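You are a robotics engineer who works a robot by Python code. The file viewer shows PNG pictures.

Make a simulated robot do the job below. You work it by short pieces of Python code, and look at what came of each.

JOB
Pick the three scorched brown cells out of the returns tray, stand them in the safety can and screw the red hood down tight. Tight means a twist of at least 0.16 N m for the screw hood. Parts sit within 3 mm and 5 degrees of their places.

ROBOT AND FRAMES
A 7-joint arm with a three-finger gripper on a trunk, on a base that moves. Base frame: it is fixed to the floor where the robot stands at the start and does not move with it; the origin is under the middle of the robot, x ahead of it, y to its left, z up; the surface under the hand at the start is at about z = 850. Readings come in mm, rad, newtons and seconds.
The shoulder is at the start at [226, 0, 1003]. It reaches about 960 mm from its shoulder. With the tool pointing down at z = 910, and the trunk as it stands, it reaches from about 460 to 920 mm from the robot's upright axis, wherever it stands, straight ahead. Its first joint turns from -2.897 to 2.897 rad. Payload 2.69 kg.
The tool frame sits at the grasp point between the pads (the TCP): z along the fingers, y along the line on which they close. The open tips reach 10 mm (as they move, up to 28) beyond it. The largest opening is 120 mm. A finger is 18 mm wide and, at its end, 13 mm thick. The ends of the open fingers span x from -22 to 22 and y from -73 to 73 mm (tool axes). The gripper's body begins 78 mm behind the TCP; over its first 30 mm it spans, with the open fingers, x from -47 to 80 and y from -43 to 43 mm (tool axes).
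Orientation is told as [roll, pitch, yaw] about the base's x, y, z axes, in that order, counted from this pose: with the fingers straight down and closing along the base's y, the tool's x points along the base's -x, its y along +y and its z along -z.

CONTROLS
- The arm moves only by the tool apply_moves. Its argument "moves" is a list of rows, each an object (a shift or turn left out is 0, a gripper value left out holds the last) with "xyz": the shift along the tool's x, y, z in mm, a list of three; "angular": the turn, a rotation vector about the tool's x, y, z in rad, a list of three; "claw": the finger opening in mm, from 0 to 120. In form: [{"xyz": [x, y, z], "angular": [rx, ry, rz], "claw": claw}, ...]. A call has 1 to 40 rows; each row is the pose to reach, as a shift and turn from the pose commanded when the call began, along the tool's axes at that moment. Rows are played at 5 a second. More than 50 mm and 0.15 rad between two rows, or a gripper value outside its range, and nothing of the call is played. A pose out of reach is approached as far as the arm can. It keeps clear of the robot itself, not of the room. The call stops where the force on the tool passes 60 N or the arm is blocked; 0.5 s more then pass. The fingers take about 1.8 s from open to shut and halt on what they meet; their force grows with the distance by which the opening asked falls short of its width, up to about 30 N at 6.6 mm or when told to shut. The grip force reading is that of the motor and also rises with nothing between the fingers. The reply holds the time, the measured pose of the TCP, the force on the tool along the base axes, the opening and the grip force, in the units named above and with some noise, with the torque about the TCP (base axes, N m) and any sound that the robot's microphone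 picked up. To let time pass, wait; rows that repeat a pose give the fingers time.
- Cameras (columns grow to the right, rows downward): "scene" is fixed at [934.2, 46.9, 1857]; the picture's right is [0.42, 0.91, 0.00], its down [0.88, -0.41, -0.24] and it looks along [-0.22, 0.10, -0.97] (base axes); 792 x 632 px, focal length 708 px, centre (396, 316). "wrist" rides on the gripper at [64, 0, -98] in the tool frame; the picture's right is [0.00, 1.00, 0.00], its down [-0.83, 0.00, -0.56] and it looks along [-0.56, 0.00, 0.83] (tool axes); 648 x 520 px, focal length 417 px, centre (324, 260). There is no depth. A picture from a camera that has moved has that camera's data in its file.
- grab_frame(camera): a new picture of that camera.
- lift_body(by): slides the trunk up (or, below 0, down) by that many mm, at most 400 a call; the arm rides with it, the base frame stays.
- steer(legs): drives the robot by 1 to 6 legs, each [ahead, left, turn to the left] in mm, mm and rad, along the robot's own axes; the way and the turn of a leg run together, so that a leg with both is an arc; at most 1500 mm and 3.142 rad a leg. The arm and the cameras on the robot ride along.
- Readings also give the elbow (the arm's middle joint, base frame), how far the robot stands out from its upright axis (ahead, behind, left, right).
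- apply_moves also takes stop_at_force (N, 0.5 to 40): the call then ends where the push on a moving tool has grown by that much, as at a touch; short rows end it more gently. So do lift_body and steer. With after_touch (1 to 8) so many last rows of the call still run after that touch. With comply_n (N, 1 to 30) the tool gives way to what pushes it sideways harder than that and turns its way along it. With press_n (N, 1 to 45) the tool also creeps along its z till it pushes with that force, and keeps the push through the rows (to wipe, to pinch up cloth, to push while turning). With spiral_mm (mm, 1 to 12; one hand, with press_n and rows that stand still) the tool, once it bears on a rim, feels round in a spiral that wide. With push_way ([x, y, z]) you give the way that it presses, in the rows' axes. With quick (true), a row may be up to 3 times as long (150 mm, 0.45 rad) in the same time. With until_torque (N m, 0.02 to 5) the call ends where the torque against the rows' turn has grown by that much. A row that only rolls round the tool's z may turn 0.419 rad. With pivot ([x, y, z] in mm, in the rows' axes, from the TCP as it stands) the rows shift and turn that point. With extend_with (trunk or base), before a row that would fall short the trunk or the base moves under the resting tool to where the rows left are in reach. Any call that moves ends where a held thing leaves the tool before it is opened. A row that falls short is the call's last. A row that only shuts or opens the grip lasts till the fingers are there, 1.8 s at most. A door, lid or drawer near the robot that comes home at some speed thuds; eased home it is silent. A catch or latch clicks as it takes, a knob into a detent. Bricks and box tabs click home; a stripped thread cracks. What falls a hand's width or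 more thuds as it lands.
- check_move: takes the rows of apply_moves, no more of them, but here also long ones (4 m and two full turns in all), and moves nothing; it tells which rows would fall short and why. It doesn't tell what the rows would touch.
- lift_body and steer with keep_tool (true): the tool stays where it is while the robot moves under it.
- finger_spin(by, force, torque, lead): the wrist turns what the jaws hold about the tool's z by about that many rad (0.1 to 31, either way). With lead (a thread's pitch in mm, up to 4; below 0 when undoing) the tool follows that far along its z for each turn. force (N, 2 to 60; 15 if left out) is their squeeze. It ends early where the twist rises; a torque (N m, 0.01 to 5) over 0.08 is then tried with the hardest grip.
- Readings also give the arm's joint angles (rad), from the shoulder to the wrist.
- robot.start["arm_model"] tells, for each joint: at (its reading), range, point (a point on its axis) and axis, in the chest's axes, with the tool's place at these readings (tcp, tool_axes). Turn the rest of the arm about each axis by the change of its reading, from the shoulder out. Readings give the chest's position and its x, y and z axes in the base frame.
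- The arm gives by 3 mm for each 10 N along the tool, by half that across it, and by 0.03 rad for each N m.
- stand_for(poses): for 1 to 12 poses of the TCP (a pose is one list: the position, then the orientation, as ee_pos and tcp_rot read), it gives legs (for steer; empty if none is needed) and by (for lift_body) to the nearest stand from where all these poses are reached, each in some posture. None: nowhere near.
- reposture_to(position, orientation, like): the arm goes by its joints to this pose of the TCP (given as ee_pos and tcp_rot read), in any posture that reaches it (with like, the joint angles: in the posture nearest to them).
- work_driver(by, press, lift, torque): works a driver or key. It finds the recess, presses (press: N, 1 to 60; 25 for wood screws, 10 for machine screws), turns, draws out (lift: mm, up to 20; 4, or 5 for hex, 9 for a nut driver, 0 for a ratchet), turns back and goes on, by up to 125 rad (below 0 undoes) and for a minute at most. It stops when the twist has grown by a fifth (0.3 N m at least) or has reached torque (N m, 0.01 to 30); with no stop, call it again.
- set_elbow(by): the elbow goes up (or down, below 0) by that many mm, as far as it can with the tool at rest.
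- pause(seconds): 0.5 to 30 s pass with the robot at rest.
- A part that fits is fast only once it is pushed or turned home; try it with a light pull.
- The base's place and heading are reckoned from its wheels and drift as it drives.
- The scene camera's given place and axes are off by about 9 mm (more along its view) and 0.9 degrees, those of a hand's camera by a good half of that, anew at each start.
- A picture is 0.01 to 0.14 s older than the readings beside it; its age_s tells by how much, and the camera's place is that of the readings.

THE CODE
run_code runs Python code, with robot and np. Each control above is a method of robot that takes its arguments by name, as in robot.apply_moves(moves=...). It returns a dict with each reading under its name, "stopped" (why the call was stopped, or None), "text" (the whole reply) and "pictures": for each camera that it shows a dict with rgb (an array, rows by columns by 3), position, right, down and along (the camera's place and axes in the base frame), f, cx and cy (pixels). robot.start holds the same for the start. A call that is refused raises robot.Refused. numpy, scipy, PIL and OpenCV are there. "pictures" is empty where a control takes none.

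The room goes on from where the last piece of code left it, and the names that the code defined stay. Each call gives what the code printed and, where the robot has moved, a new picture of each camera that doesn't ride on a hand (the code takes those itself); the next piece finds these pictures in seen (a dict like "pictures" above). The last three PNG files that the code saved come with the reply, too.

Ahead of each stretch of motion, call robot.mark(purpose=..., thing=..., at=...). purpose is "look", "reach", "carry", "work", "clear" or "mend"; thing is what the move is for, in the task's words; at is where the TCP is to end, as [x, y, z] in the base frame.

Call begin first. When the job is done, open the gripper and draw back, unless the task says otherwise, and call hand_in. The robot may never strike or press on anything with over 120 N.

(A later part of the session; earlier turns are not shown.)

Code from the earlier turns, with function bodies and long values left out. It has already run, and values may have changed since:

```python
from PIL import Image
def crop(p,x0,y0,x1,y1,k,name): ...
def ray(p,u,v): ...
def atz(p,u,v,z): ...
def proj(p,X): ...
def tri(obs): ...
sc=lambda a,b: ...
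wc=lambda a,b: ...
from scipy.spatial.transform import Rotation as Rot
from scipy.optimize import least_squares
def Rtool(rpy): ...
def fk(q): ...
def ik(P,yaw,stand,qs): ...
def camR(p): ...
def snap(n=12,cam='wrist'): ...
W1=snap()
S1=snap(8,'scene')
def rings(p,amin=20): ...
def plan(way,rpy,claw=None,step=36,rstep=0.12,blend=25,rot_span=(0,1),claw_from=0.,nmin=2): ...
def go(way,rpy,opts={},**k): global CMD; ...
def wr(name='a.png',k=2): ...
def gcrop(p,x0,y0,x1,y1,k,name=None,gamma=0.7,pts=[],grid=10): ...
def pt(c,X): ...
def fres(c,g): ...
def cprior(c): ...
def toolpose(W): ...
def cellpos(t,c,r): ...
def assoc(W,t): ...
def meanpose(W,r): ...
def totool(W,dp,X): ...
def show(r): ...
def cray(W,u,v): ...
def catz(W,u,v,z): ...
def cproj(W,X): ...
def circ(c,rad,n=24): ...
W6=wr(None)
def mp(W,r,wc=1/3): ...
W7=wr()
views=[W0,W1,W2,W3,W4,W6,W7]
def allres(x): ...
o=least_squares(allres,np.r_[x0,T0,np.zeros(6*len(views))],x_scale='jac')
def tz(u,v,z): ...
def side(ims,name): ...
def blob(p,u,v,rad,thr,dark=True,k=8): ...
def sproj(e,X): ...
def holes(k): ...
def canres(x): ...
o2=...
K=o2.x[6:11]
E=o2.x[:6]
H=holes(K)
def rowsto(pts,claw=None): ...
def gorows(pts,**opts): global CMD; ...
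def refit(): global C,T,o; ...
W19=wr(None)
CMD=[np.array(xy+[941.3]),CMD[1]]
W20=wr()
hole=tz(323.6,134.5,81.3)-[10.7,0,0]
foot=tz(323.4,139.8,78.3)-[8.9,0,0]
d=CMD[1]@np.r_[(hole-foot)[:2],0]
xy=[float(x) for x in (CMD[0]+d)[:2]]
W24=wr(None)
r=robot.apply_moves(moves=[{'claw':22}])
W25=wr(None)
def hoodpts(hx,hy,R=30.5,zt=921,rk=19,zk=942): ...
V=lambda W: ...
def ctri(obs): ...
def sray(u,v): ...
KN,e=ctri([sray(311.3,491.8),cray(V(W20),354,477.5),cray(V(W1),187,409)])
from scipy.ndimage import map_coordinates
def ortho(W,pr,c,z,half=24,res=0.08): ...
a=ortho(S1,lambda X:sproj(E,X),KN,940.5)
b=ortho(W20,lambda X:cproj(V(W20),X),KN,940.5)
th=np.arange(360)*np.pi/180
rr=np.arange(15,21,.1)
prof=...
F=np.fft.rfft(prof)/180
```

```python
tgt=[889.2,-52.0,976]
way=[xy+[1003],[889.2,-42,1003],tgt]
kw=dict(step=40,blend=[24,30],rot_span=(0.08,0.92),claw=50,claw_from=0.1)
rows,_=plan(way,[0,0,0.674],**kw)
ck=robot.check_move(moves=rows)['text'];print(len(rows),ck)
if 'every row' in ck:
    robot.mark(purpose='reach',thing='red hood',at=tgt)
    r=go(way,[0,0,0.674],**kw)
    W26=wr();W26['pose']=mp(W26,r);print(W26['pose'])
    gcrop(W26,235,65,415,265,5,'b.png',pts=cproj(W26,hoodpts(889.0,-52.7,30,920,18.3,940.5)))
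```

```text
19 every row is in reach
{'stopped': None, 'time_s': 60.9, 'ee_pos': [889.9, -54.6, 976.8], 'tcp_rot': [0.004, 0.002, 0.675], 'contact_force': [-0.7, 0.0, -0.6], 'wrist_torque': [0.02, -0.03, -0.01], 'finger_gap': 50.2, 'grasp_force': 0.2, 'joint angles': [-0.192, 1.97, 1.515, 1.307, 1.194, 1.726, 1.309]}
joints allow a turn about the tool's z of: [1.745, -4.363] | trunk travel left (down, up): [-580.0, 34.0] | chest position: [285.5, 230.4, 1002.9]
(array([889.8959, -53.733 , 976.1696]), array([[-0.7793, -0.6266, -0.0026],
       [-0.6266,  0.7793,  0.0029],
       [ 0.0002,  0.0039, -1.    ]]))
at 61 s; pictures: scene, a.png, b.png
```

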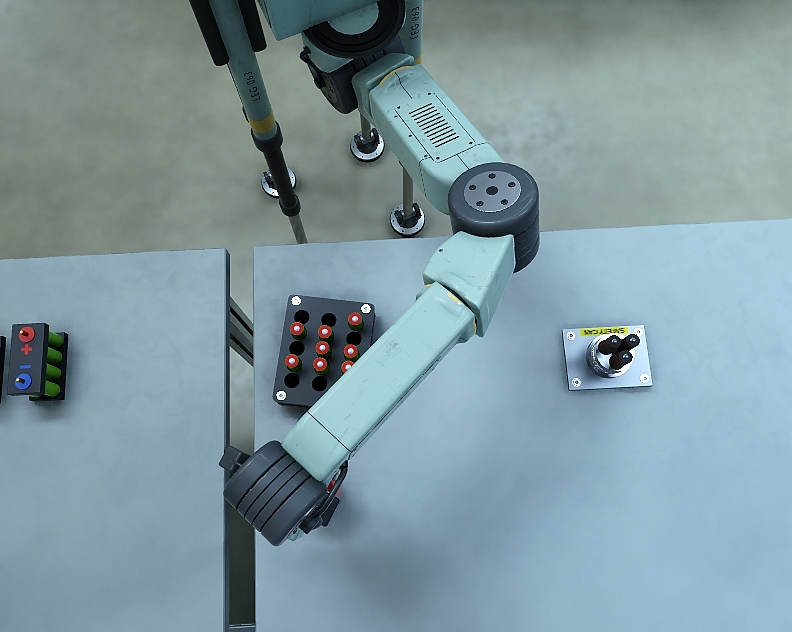

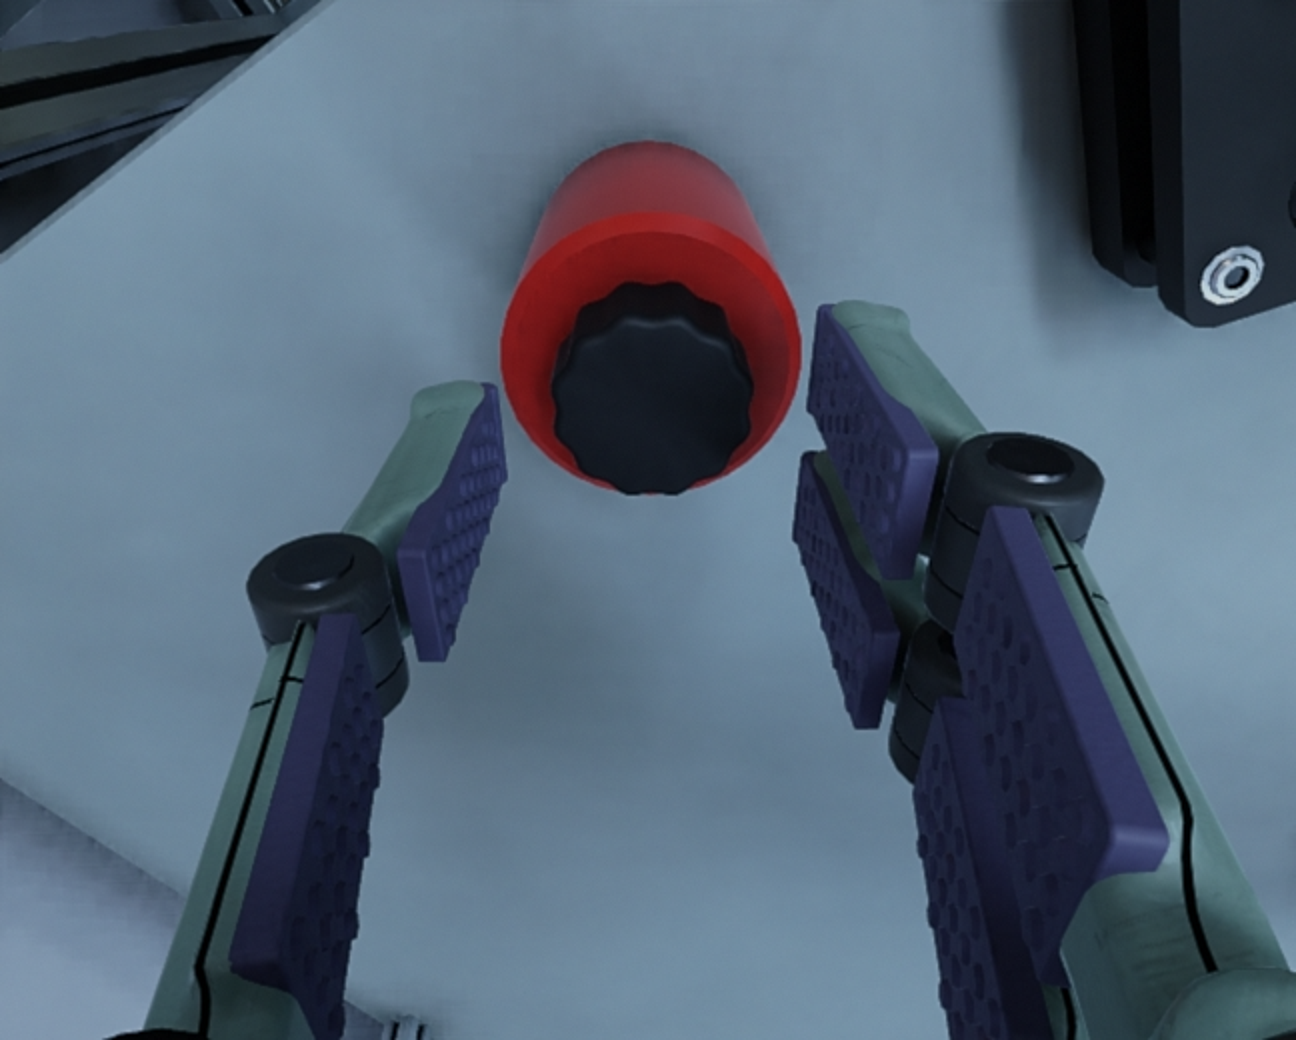

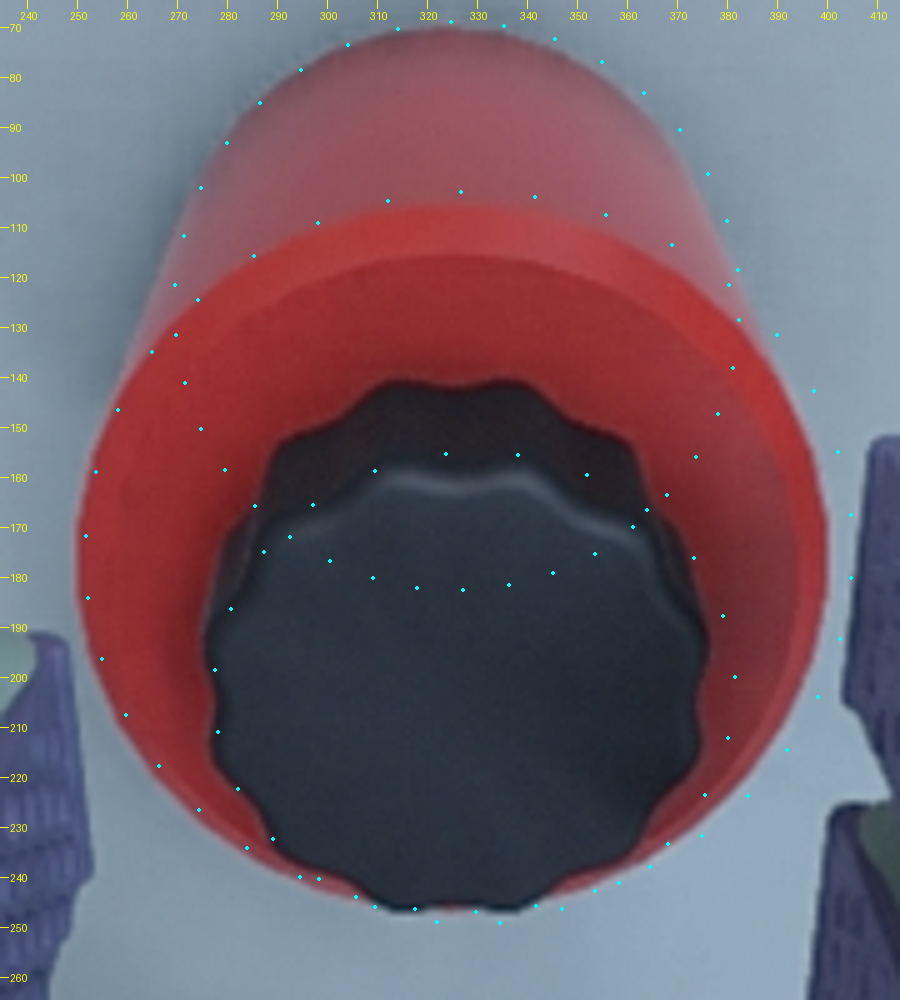

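```python
a,b=tz(325,105,56.5),tz(325.5,246.3,56.5);c=(a+b)/2;print(a,b,c,tz(324,70,125.8),tz(249.7,178,56.5),tz(400.3,178,56.5))
c[1]=(tz(249.7,178,56.5)[1]+tz(400.3,178,56.5)[1])/2
d=CMD[1]@np.r_[c[:2]-[0.3,0.1],0];print(d)
xy=[float(x) for x in (CMD[0]+d)[:2]]
robot.mark(purpose='reach',thing='red hood',at=xy+[952])
r=gorows([xy+[z] for z in(972,966,960,955,952)],stop_at_force=6)
if not r['stopped']:
    r=robot.apply_moves(moves=[{'claw':0}]);show(r)
    W27=wr(None);W27['pose']=mp(W27,r);print(W27['pose'])
    robot.mark(purpose='carry',thing='red hood',at=xy+[967])
    r=go([xy+[967]],[0,0,0.674],nmin=3)
    W28=wr(None)
    side([gcrop(W,230,70,420,310,3.5,gamma=.7) for W in(W27,W28)],'b.png')
```

```text
[29.2585 -0.1113 56.5   ] [-29.8466  -0.0184  56.5   ] [-0.2941 -0.0649 56.5   ] [ 29.5405  -0.0658 125.8   ] [  1.8302 -29.6458  56.5   ] [ 1.4736 29.3624 56.5   ]
[0.615  0.1819 0.    ]
{'stopped': None, 'time_s': 62.3, 'ee_pos': [890.5, -53.6, 951.6], 'tcp_rot': [0.004, -0.001, 0.675], 'contact_force': [-0.3, 0.2, -0.6], 'wrist_torque': [0.02, 0.01, -0.02], 'finger_gap': 50.2, 'grasp_force': 0.1, 'joint angles': [-0.204, 1.941, 1.532, 1.346, 1.215, 1.689, 1.293]}
joints allow a turn about the tool's z of: [1.745, -4.363] | trunk travel left (down, up): [-580.0, 34.0] | chest position: [285.5, 230.3, 1002.9]
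{'stopped': None, 'time_s': 63.2, 'ee_pos': [890.5, -53.7, 951.8], 'tcp_rot': [0.002, -0.001, 0.675], 'contact_force': [-0.7, 0.5, 0.2], 'wrist_torque': [-0.06, 0.02, -0.03], 'finger_gap': 35.3, 'grasp_force': 29.8, 'joint angles': [-0.204, 1.941, 1.532, 1.347, 1.215, 1.688, 1.293]}
mean force: [0.04, 0.07, 0.55] | joints allow a turn about the tool's z of: [1.745, -4.363] | trunk travel left (down, up): [-580.0, 34.0] | chest position: [285.5, 230.3, 1002.9]
(array([890.6875, -52.9993, 952.0913]), array([[-0.7793, -0.6266,  0.0001],
       [-0.6266,  0.7793,  0.0016],
       [-0.0011,  0.0012, -1.    ]]))
{'stopped': None, 'time_s': 64.2, 'ee_pos': [890.5, -52.3, 967.6], 'tcp_rot': [0.002, 0.002, 0.675], 'contact_force': [-0.6, 0.2, -1.9], 'wrist_torque': [-0.01, 0.0, 0.02], 'finger_gap': 35.3, 'grasp_force': 29.7, 'joint angles': [-0.197, 1.958, 1.518, 1.321, 1.203, 1.712, 1.304]}
joints allow a turn about the tool's z of: [1.745, -4.363] | trunk travel left (down, up): [-580.0, 34.0] | chest position: [285.6, 230.3, 1002.9]
at 64 s; pictures: scene, b.png
```

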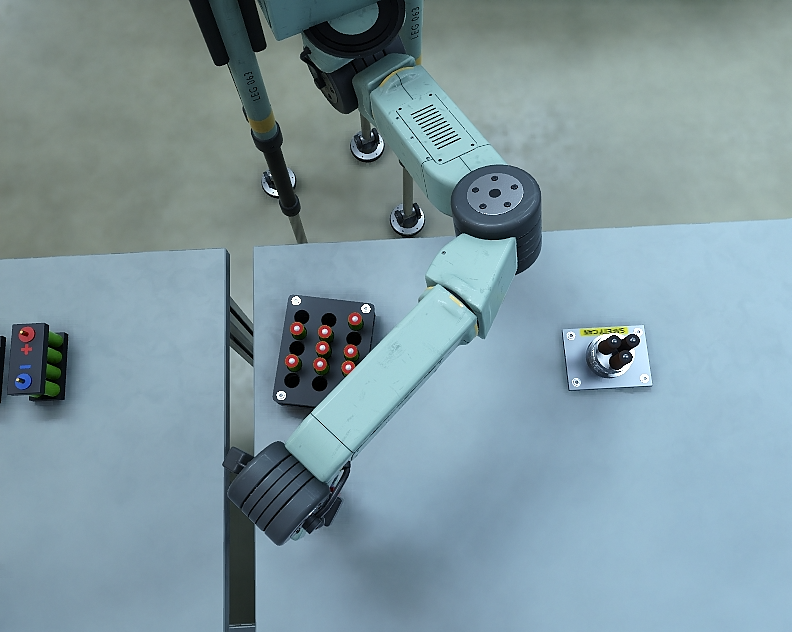

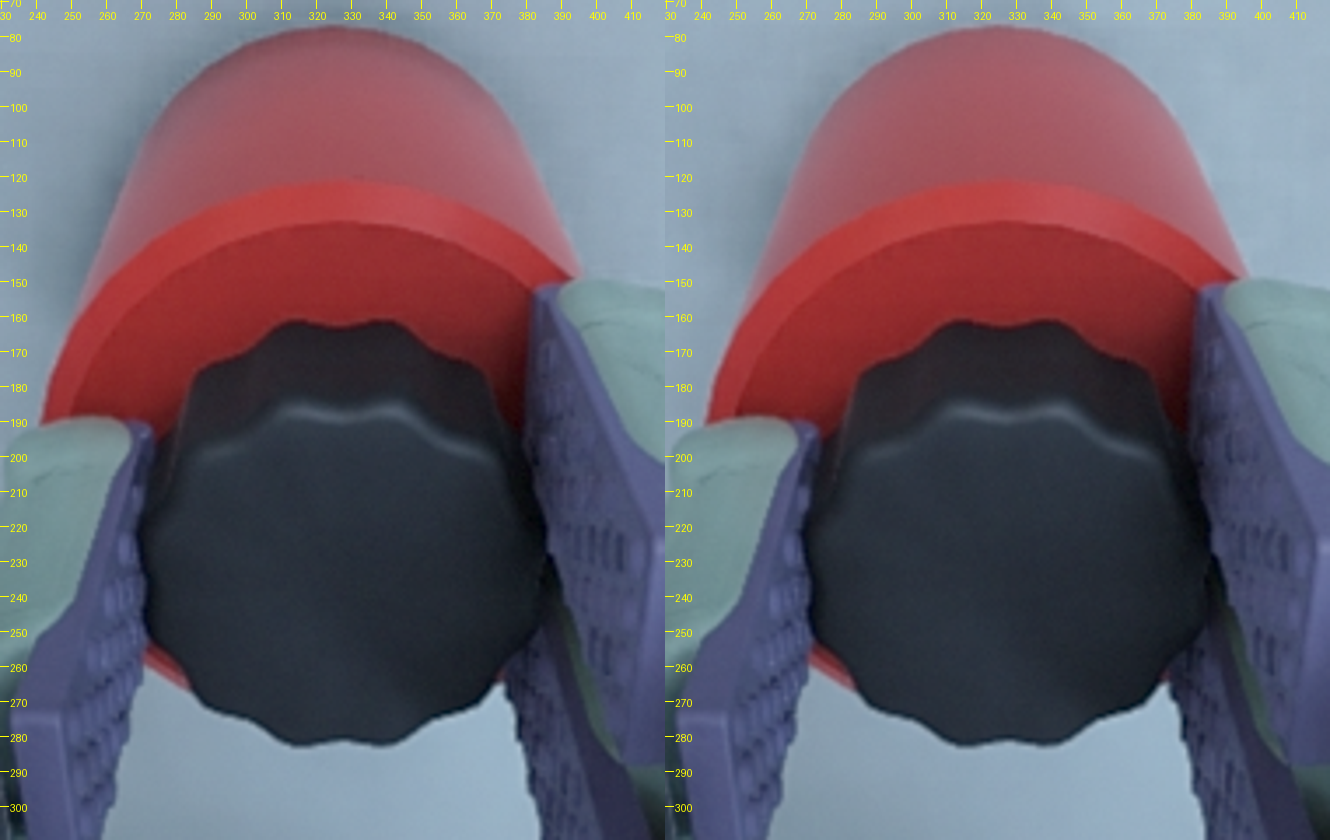

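```python
tgt=[885.1,400.0,1043]
way=[[xy[0],xy[1]+25,1058],[885.1,397,1064],tgt]
kw=dict(step=32,blend=[70,20],rot_span=(0.06,0.94))
YH=1.7
rows,_=plan(way,[0,0,YH],**kw)
ck=robot.check_move(moves=rows)['text'];print(len(rows),ck)
if 'every row' in ck:
    robot.mark(purpose='carry',thing='red hood',at=tgt)
    r=go(way,[0,0,YH],**kw)
    W29=wr();W29['pose']=mp(W29,r);print(W29['pose'])
    SX=np.c_[o2.x[12:20].reshape(4,2),np.full(4,o2.x[11])]
    print(cproj(W29,SX))
    gcrop(W29,190,0,470,300,4,'b.png',pts=np.vstack([cproj(W29,SX),cproj(W29,circ(K[:3],26.8,60))]))
```

```text
23 every row is in reach
{'stopped': None, 'time_s': 69.1, 'ee_pos': [885.6, 398.7, 1043.8], 'tcp_rot': [0.001, -0.002, 1.697], 'contact_force': [-0.4, -0.6, -1.1], 'wrist_torque': [-0.02, -0.01, -0.02], 'finger_gap': 35.3, 'grasp_force': 29.7, 'joint angles': [-1.11, 1.984, 1.302, 1.407, 1.187, 1.881, 1.028]}
joints allow a turn about the tool's z of: [1.92, -4.014] | trunk travel left (down, up): [-580.0, 34.0] | chest position: [287.1, 231.0, 1002.5]
(array([ 885.8053,  398.9884, 1043.2919]), array([[ 0.1276, -0.9918, -0.0012],
       [-0.9918, -0.1276,  0.0014],
       [-0.0016,  0.001 , -1.    ]]))
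[[408.921   56.0798]
 [311.7221  -5.0846]
 [334.3048 185.3191]
 [247.161  142.0351]]
at 69 s; pictures: scene, a.png, b.png
```

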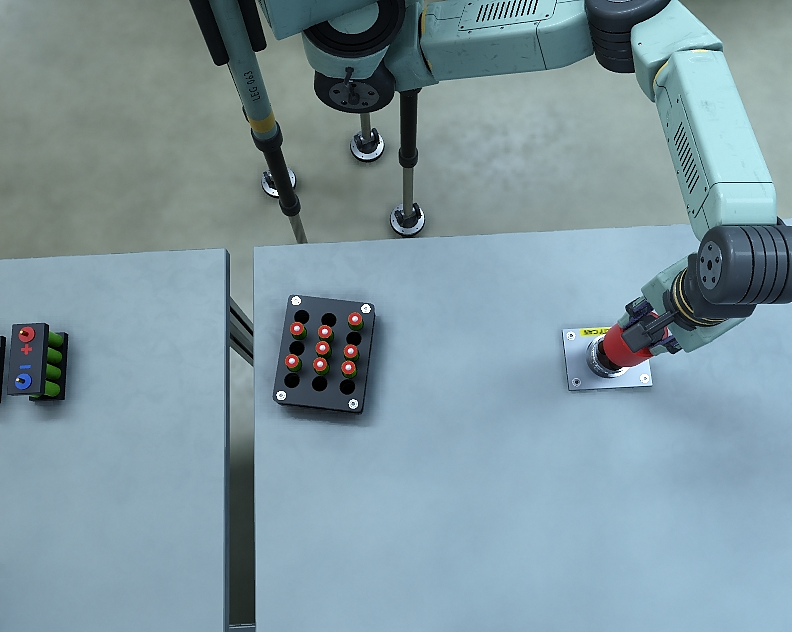

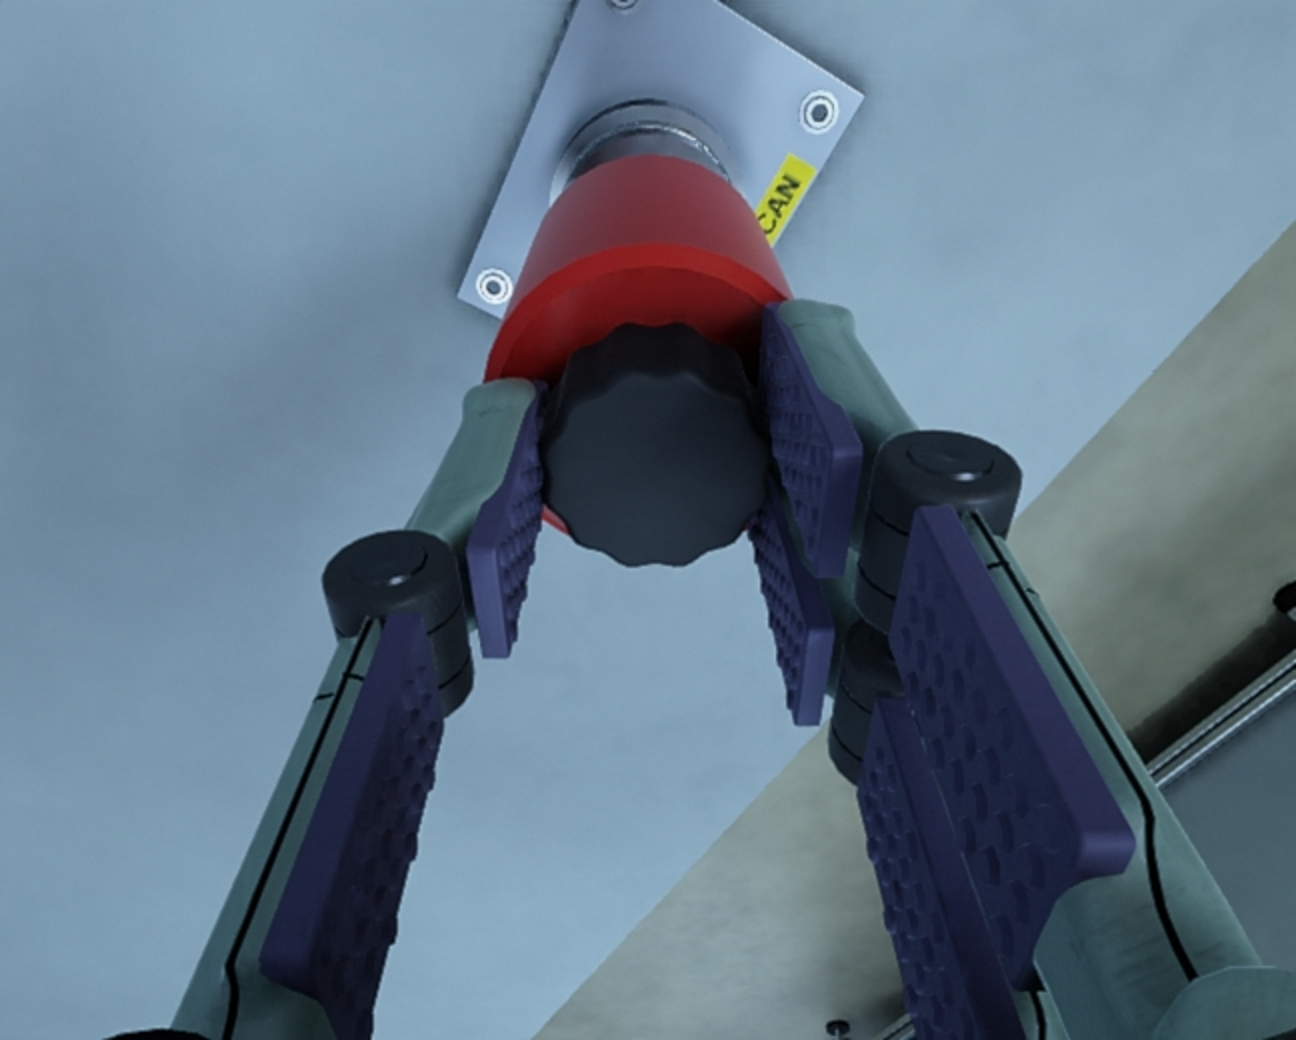

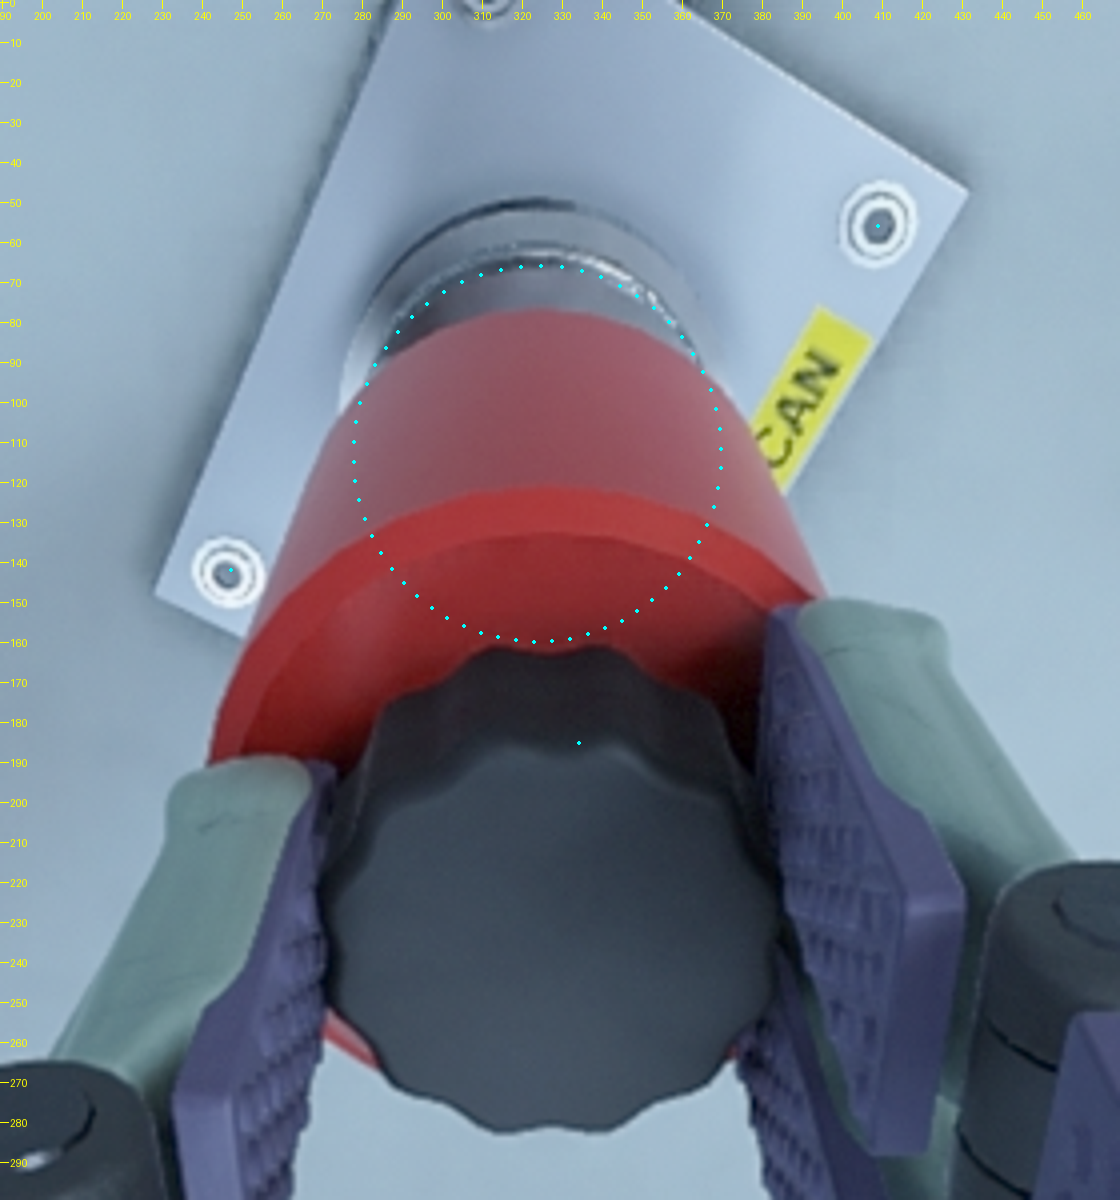

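```python
def hoodfoot(W):
    im=np.asarray(W['rgb'],float);red=im[...,0]-im[...,2];P=[]
    for u in range(283,368,3):
        col=red[60:118,u];hi=np.median(col[-6:]);thr=(hi+np.median(col[:8]))/2;i=np.argmax(col>thr);v=60+i-1+(thr-col[i-1])/(col[i]-col[i-1]);P.append(tz(u,v,101.5)[:2])
    P=np.array(P);f=least_squares(lambda x:np.linalg.norm(P-x,axis=1)-29.6,[0,0]);return f.x,f.fun.std()
hf=hoodfoot(W29);print(hf,hoodfoot(W28),totool(W29,np.zeros(6),K[:3]))
d=CMD[1]@np.r_[totool(W29,np.zeros(6),K[:3])[:2]-hoodfoot(W28)[0],0];print(d)
d=np.clip(d,-1,1)
xy=[float(x) for x in (CMD[0]+d)[:2]]
robot.mark(purpose='carry',thing='red hood',at=xy+[997])
r=gorows([xy+[z] for z in(1039,1030,1020,1010,1001,997)],stop_at_force=5)
W30=wr(None);W30['pose']=mp(W30,r);print(W30['pose'],totool(W30,np.zeros(6),K[:3]),cproj(W30,SX),hoodfoot(W30))
gcrop(W30,200,0,460,200,5,'b.png',pts=np.vstack([cproj(W30,SX),cproj(W30,circ([K[0],K[1],855],30,60))]))
```

```text
(array([ 1.0895, -0.1789]), np.float64(0.12233104093726467)) (array([0.8227, 0.0434]), np.float64(0.07028991401860912)) [  0.5673  -0.0946 151.9867]
[0.1039 0.2711 0.    ]
{'stopped': None, 'time_s': 71.4, 'ee_pos': [884.7, 400.2, 995.7], 'tcp_rot': [0.002, -0.002, 1.697], 'contact_force': [0.0, 0.0, -0.8], 'wrist_torque': [-0.03, 0.03, 0.01], 'finger_gap': 35.3, 'grasp_force': 29.8, 'joint angles': [-1.141, 1.932, 1.351, 1.497, 1.216, 1.805, 1.004]}
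joints allow a turn about the tool's z of: [1.92, -4.014] | trunk travel left (down, up): [-580.0, 34.0] | chest position: [287.2, 231.1, 1002.1]
(array([885.5754, 400.2571, 996.6571]), array([[ 0.1283, -0.9917, -0.0017],
       [-0.9917, -0.1283,  0.0021],
       [-0.0023,  0.0014, -1.    ]])) [  1.8594  -0.1549 105.3485] [[424.6591  66.4762]
 [309.7857  -5.9424]
 [336.0617 213.0386]
 [235.1883 164.8228]] (array([0.9558, 0.0728]), np.float64(0.12033101207356874))
at 71 s; pictures: scene, b.png
```

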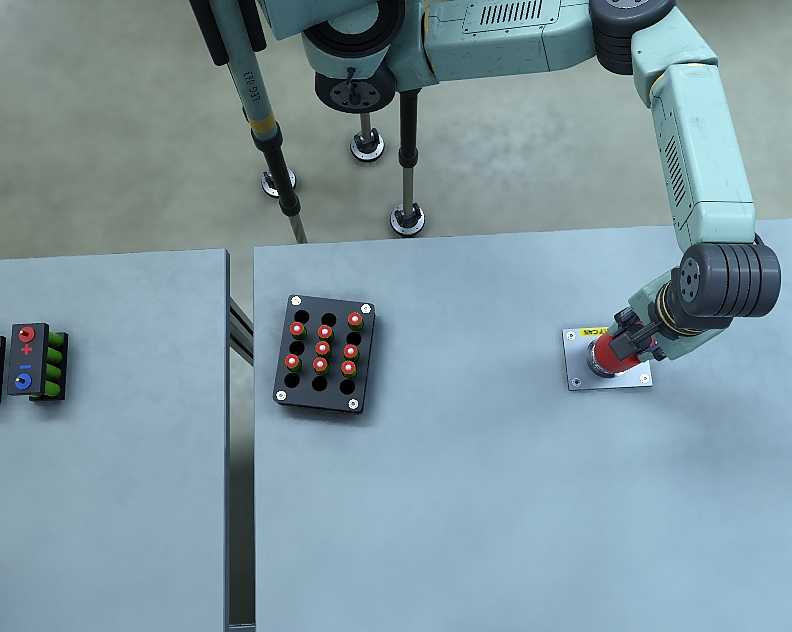

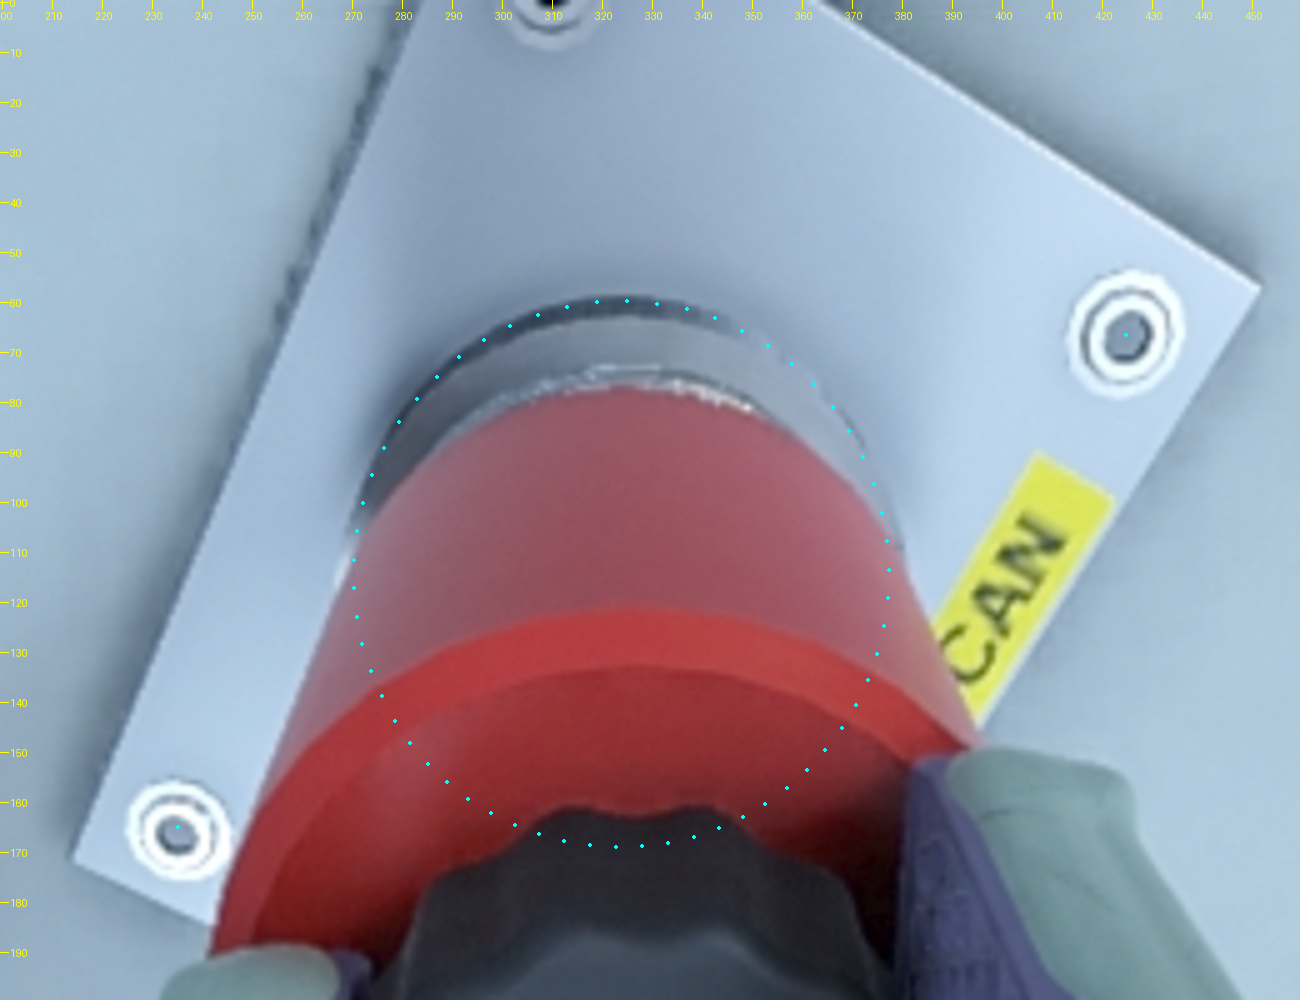

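```python
xy=[xy[0]+.2,xy[1]-.8]
robot.mark(purpose='carry',thing='red hood',at=xy+[988])
r=gorows([xy+[z] for z in(995.5,994,992.5,991,989.5,988,986.5,985,983.5,982,980.5,979)],stop_at_force=5)
W31=wr(None);W31['pose']=mp(W31,r);print(W31['pose'],totool(W31,np.zeros(6),K[:3]),cproj(W31,SX),hoodfoot(W31))
gcrop(W31,200,0,460,300,4,'b.png',pts=np.vstack([cproj(W31,SX),cproj(W31,circ([K[0],K[1],855],30.6,60))]))
gcrop(W6,590,80,648,200,9,'a.png',pts=np.vstack([cproj(V(W6),circ([K[0],K[1],z],27.8,40)) for z in(880,892)]))
```

```text
{'stopped': "stopped in row 12: the force on the tool changed by as much as was asked; the commanded pose now lies on the row's line, as far along as the tool got", 'time_s': 74.7, 'ee_pos': [886.7, 399.4, 981.5], 'tcp_rot': [0.002, -0.002, 1.697], 'contact_force': [-0.3, 0.0, 0.4], 'wrist_torque': [0.01, -0.02, -0.01], 'finger_gap': 35.3, 'grasp_force': 29.9, 'joint angles': [-1.147, 1.913, 1.365, 1.524, 1.23, 1.782, 0.993]}
joints allow a turn about the tool's z of: [1.92, -4.014] | trunk travel left (down, up): [-580.0, 33.0] | chest position: [287.0, 231.1, 1002.1] | stopped in row 12: the force on the tool changed by as much as was asked; the commanded pose now lies on the row's line, as far along as the tool got
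(array([886.844 , 399.6714, 981.315 ]), array([[ 0.128 , -0.9918, -0.0018],
       [-0.9918, -0.128 ,  0.0027],
       [-0.0029,  0.0014, -1.    ]])) [ 1.1318  1.0461 90.0092] [[433.2906  73.192 ]
 [311.6656  -3.3457]
 [338.79   225.6605]
 [232.8227 175.9214]] (array([ 1.3312, -0.6744]), np.float64(0.20665427015839236))
at 75 s; pictures: scene, b.png, a.png
```

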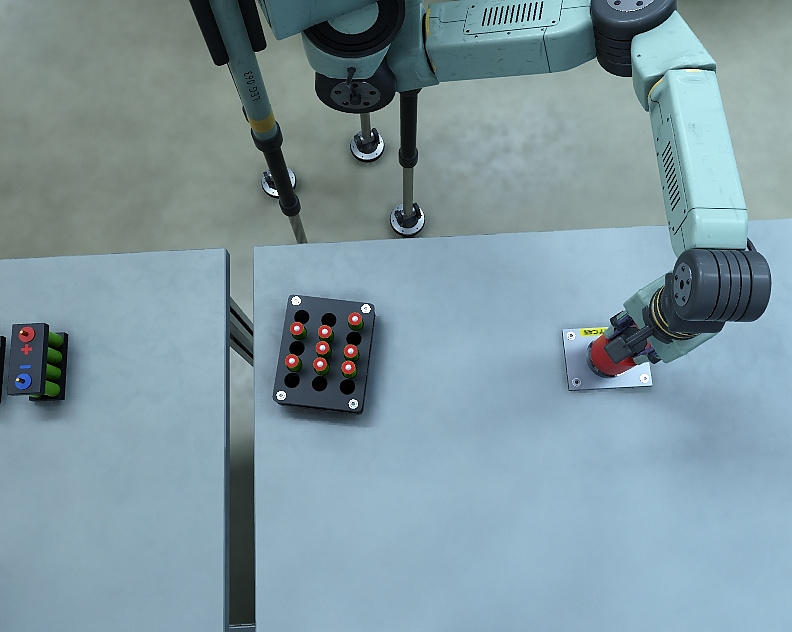

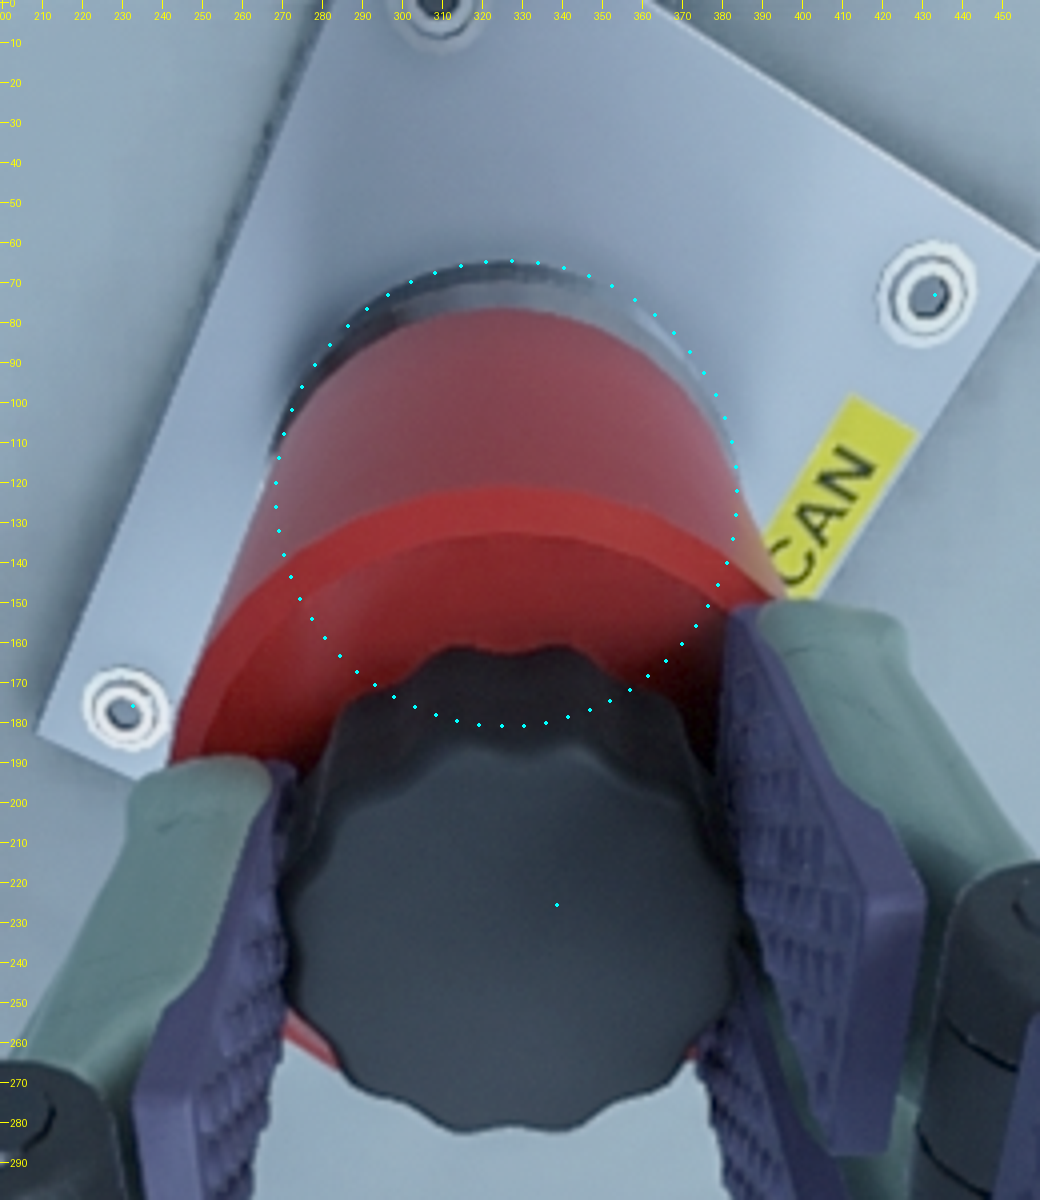

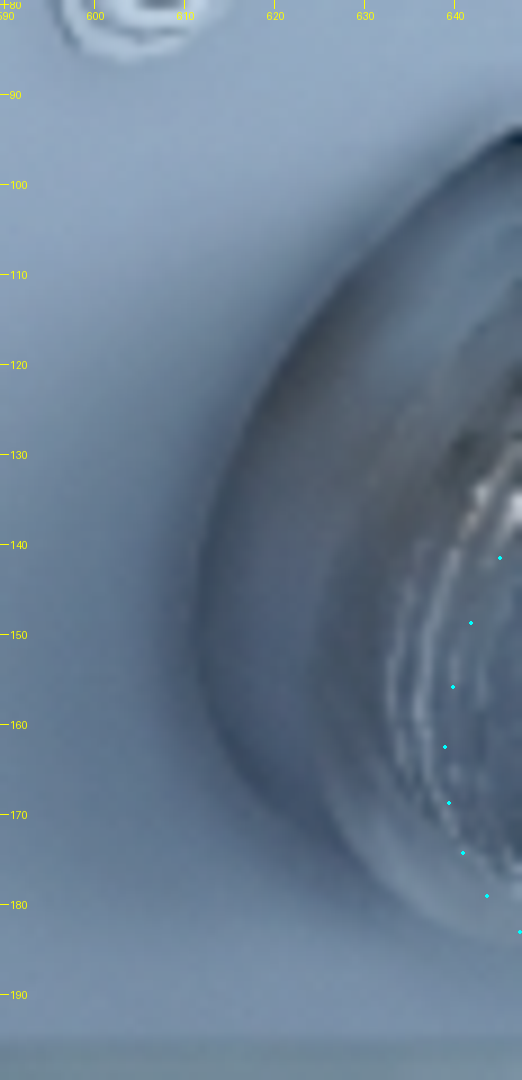

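```python
CMD=[np.array(xy+[981.2]),CMD[1]]
robot.mark(purpose='work',thing='red hood',at=xy+[978])
r=robot.finger_spin(by=6.28,force=20,torque=0.25,lead=3)
print(r['text'])
W32=wr(None);W32['pose']=meanpose(W32,r);print(W32['pose'])
side([gcrop(W,215,30,445,310,3,gamma=.7) for W in(W31,W32)],'b.png')
```

```text
time_s: 93.3
ee_pos: [884.5, 398.5, 978.4]
tcp_rot: [0.003, -0.01, 1.922]
contact_force: [-0.3, -0.1, 0.0]
mean force: [-0.24, 0.16, -0.15]
wrist_torque: [0.02, 0.03, 0.0]
finger_gap: 52.4
grasp_force: 0.1
joint angles: [-1.098, 1.758, 1.216, 1.529, 1.393, 1.937, 0.724]
elbow: [580.2, 526.0, 1083.5]
trunk travel left (down, up): [-581.0, 32.0]
robot x, y, heading: [160.0, 228.1, -0.001]
stands out: [776.0, 306.0, 361.0, 306.0]
chest position: [286.4, 230.4, 1003.3]
chest axes: [[1.0, -0.003, 0.0], [0.003, 1.0, 0.0], [0.0, 0.0, 1.0]]
fingers rolled: 6.283
strokes: 4
(array([885.4068, 398.8787, 978.863 ]), array([[ 0.3449, -0.9386, -0.006 ],
       [-0.9386, -0.3449,  0.0083],
       [-0.0099,  0.0027, -0.9999]]))
at 93 s; pictures: scene, b.png
```

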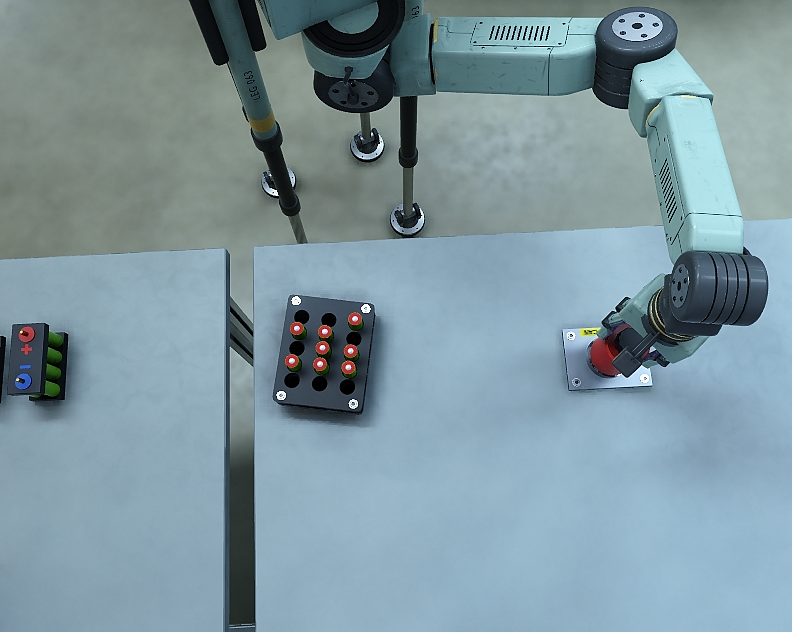

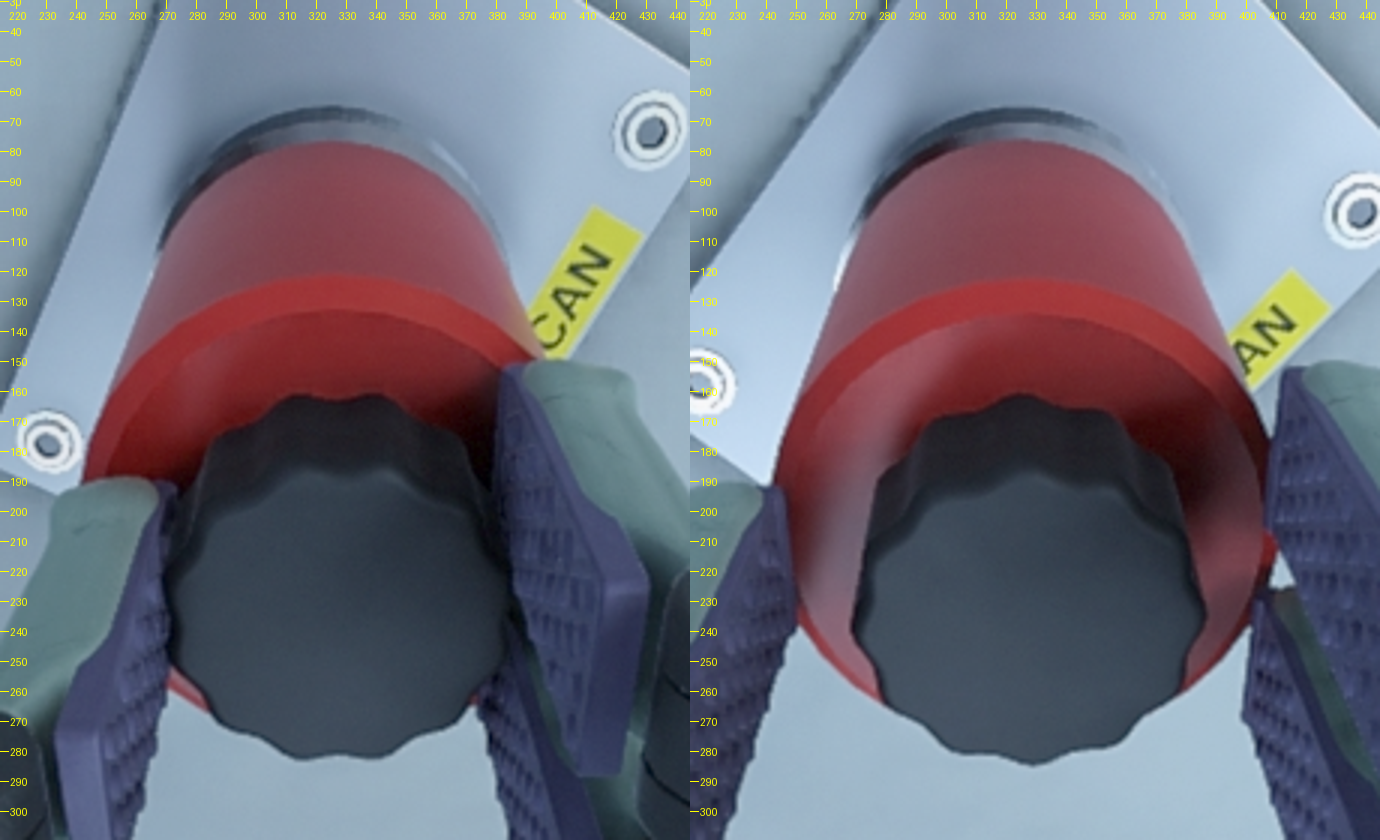

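```python
robot.mark(purpose='work',thing='red hood',at=xy+[974])
r=robot.finger_spin(by=12.56,force=20,torque=0.25,lead=2.7)
print(r['text'])
W33=wr(None);W33['pose']=meanpose(W33,r);print(W33['pose'])
side([gcrop(W,215,30,445,310,3,gamma=.7) for W in(W32,W33)],'b.png')
```

```text
time_s: 128.4
ee_pos: [885.9, 398.4, 974.8]
tcp_rot: [-0.008, -0.008, 2.999]
contact_force: [0.6, -0.6, 0.0]
mean force: [0.16, 0.08, 0.28]
wrist_torque: [0.0, 0.02, 0.01]
finger_gap: 53.2
grasp_force: 0.1
joint angles: [-1.15, 1.929, 1.401, 1.539, 1.22, 1.751, -0.309]
elbow: [554.9, 520.7, 1132.9]
trunk travel left (down, up): [-581.0, 32.0]
robot x, y, heading: [160.0, 228.1, -0.001]
stands out: [813.0, 306.0, 364.0, 306.0]
chest position: [286.4, 230.4, 1003.3]
chest axes: [[1.0, -0.003, 0.0], [0.003, 1.0, 0.0], [0.0, 0.0, 1.0]]
fingers rolled: 11.973
strokes: 7
stopped: the twist at the wrist rose to the torque asked for
(array([886.3933, 398.5945, 973.7653]), array([[ 0.9901, -0.1404, -0.0076],
       [-0.1404, -0.9901,  0.0092],
       [-0.0089, -0.008 , -0.9999]]))
at 128 s; pictures: scene, b.png
```

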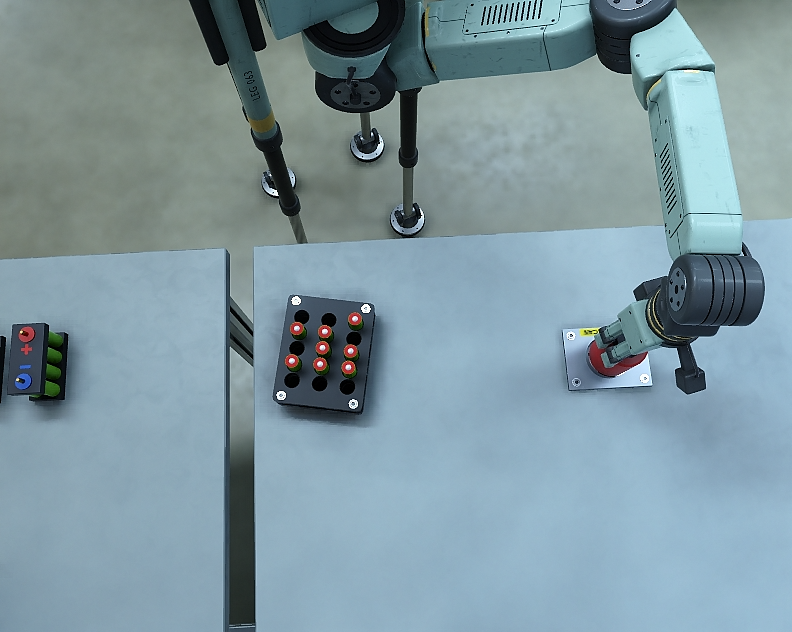

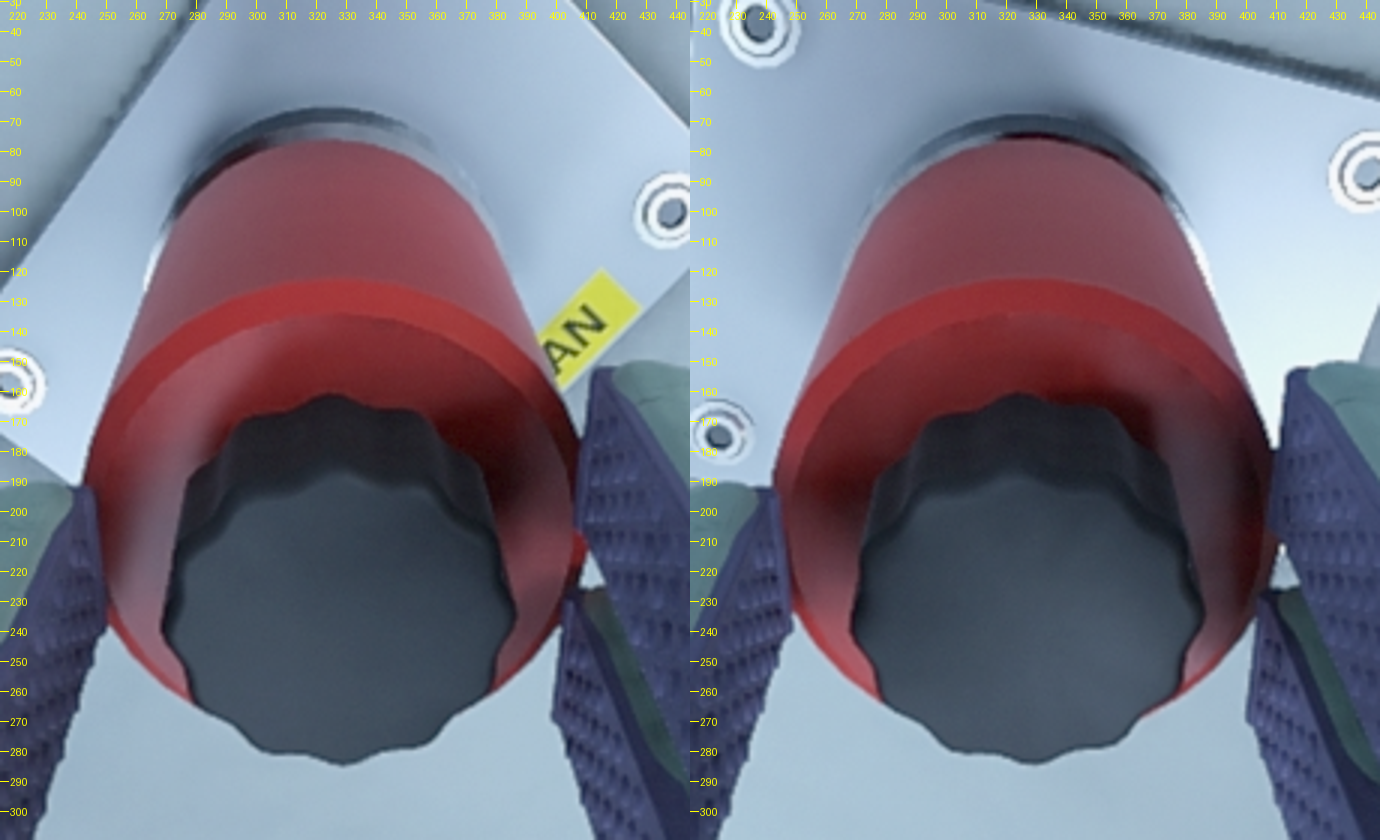

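```python
def shoulder(W,u,vb,vt):
    zb=W['pose'][0][2]-854.5;xb=catz(W,u,vb,854.5)
    rb=np.linalg.norm(xb[:2]-K[:2]);zs=np.arange(855,895,.1)
    return rb,zs[np.argmin([abs(np.linalg.norm(catz(W,u,vt,z)[:2]-K[:2])-rb) for z in zs])]
print(shoulder(W19,331,116.5,126),shoulder(W30,324,58.5,62.3),shoulder(W33,327,67.2,73.2))
print('hood rim z',W33['pose'][0][2]-101.3)
A=snap(6)
gcrop(A,255,50,405,150,8,'a.png',gamma=.7)
S3=snap(6,'scene');side([gcrop(S,570,320,650,395,8,gamma=1) for S in(S1,S3)],'b.png')
```

```text
(np.float64(30.802503430858994), np.float64(868.9000000000032)) (np.float64(30.523232863714433), np.float64(866.8000000000027)) (np.float64(31.429618650933833), np.float64(869.5000000000033))
hood rim z 872.4652976482964
at 128 s; pictures: a.png, b.png
```

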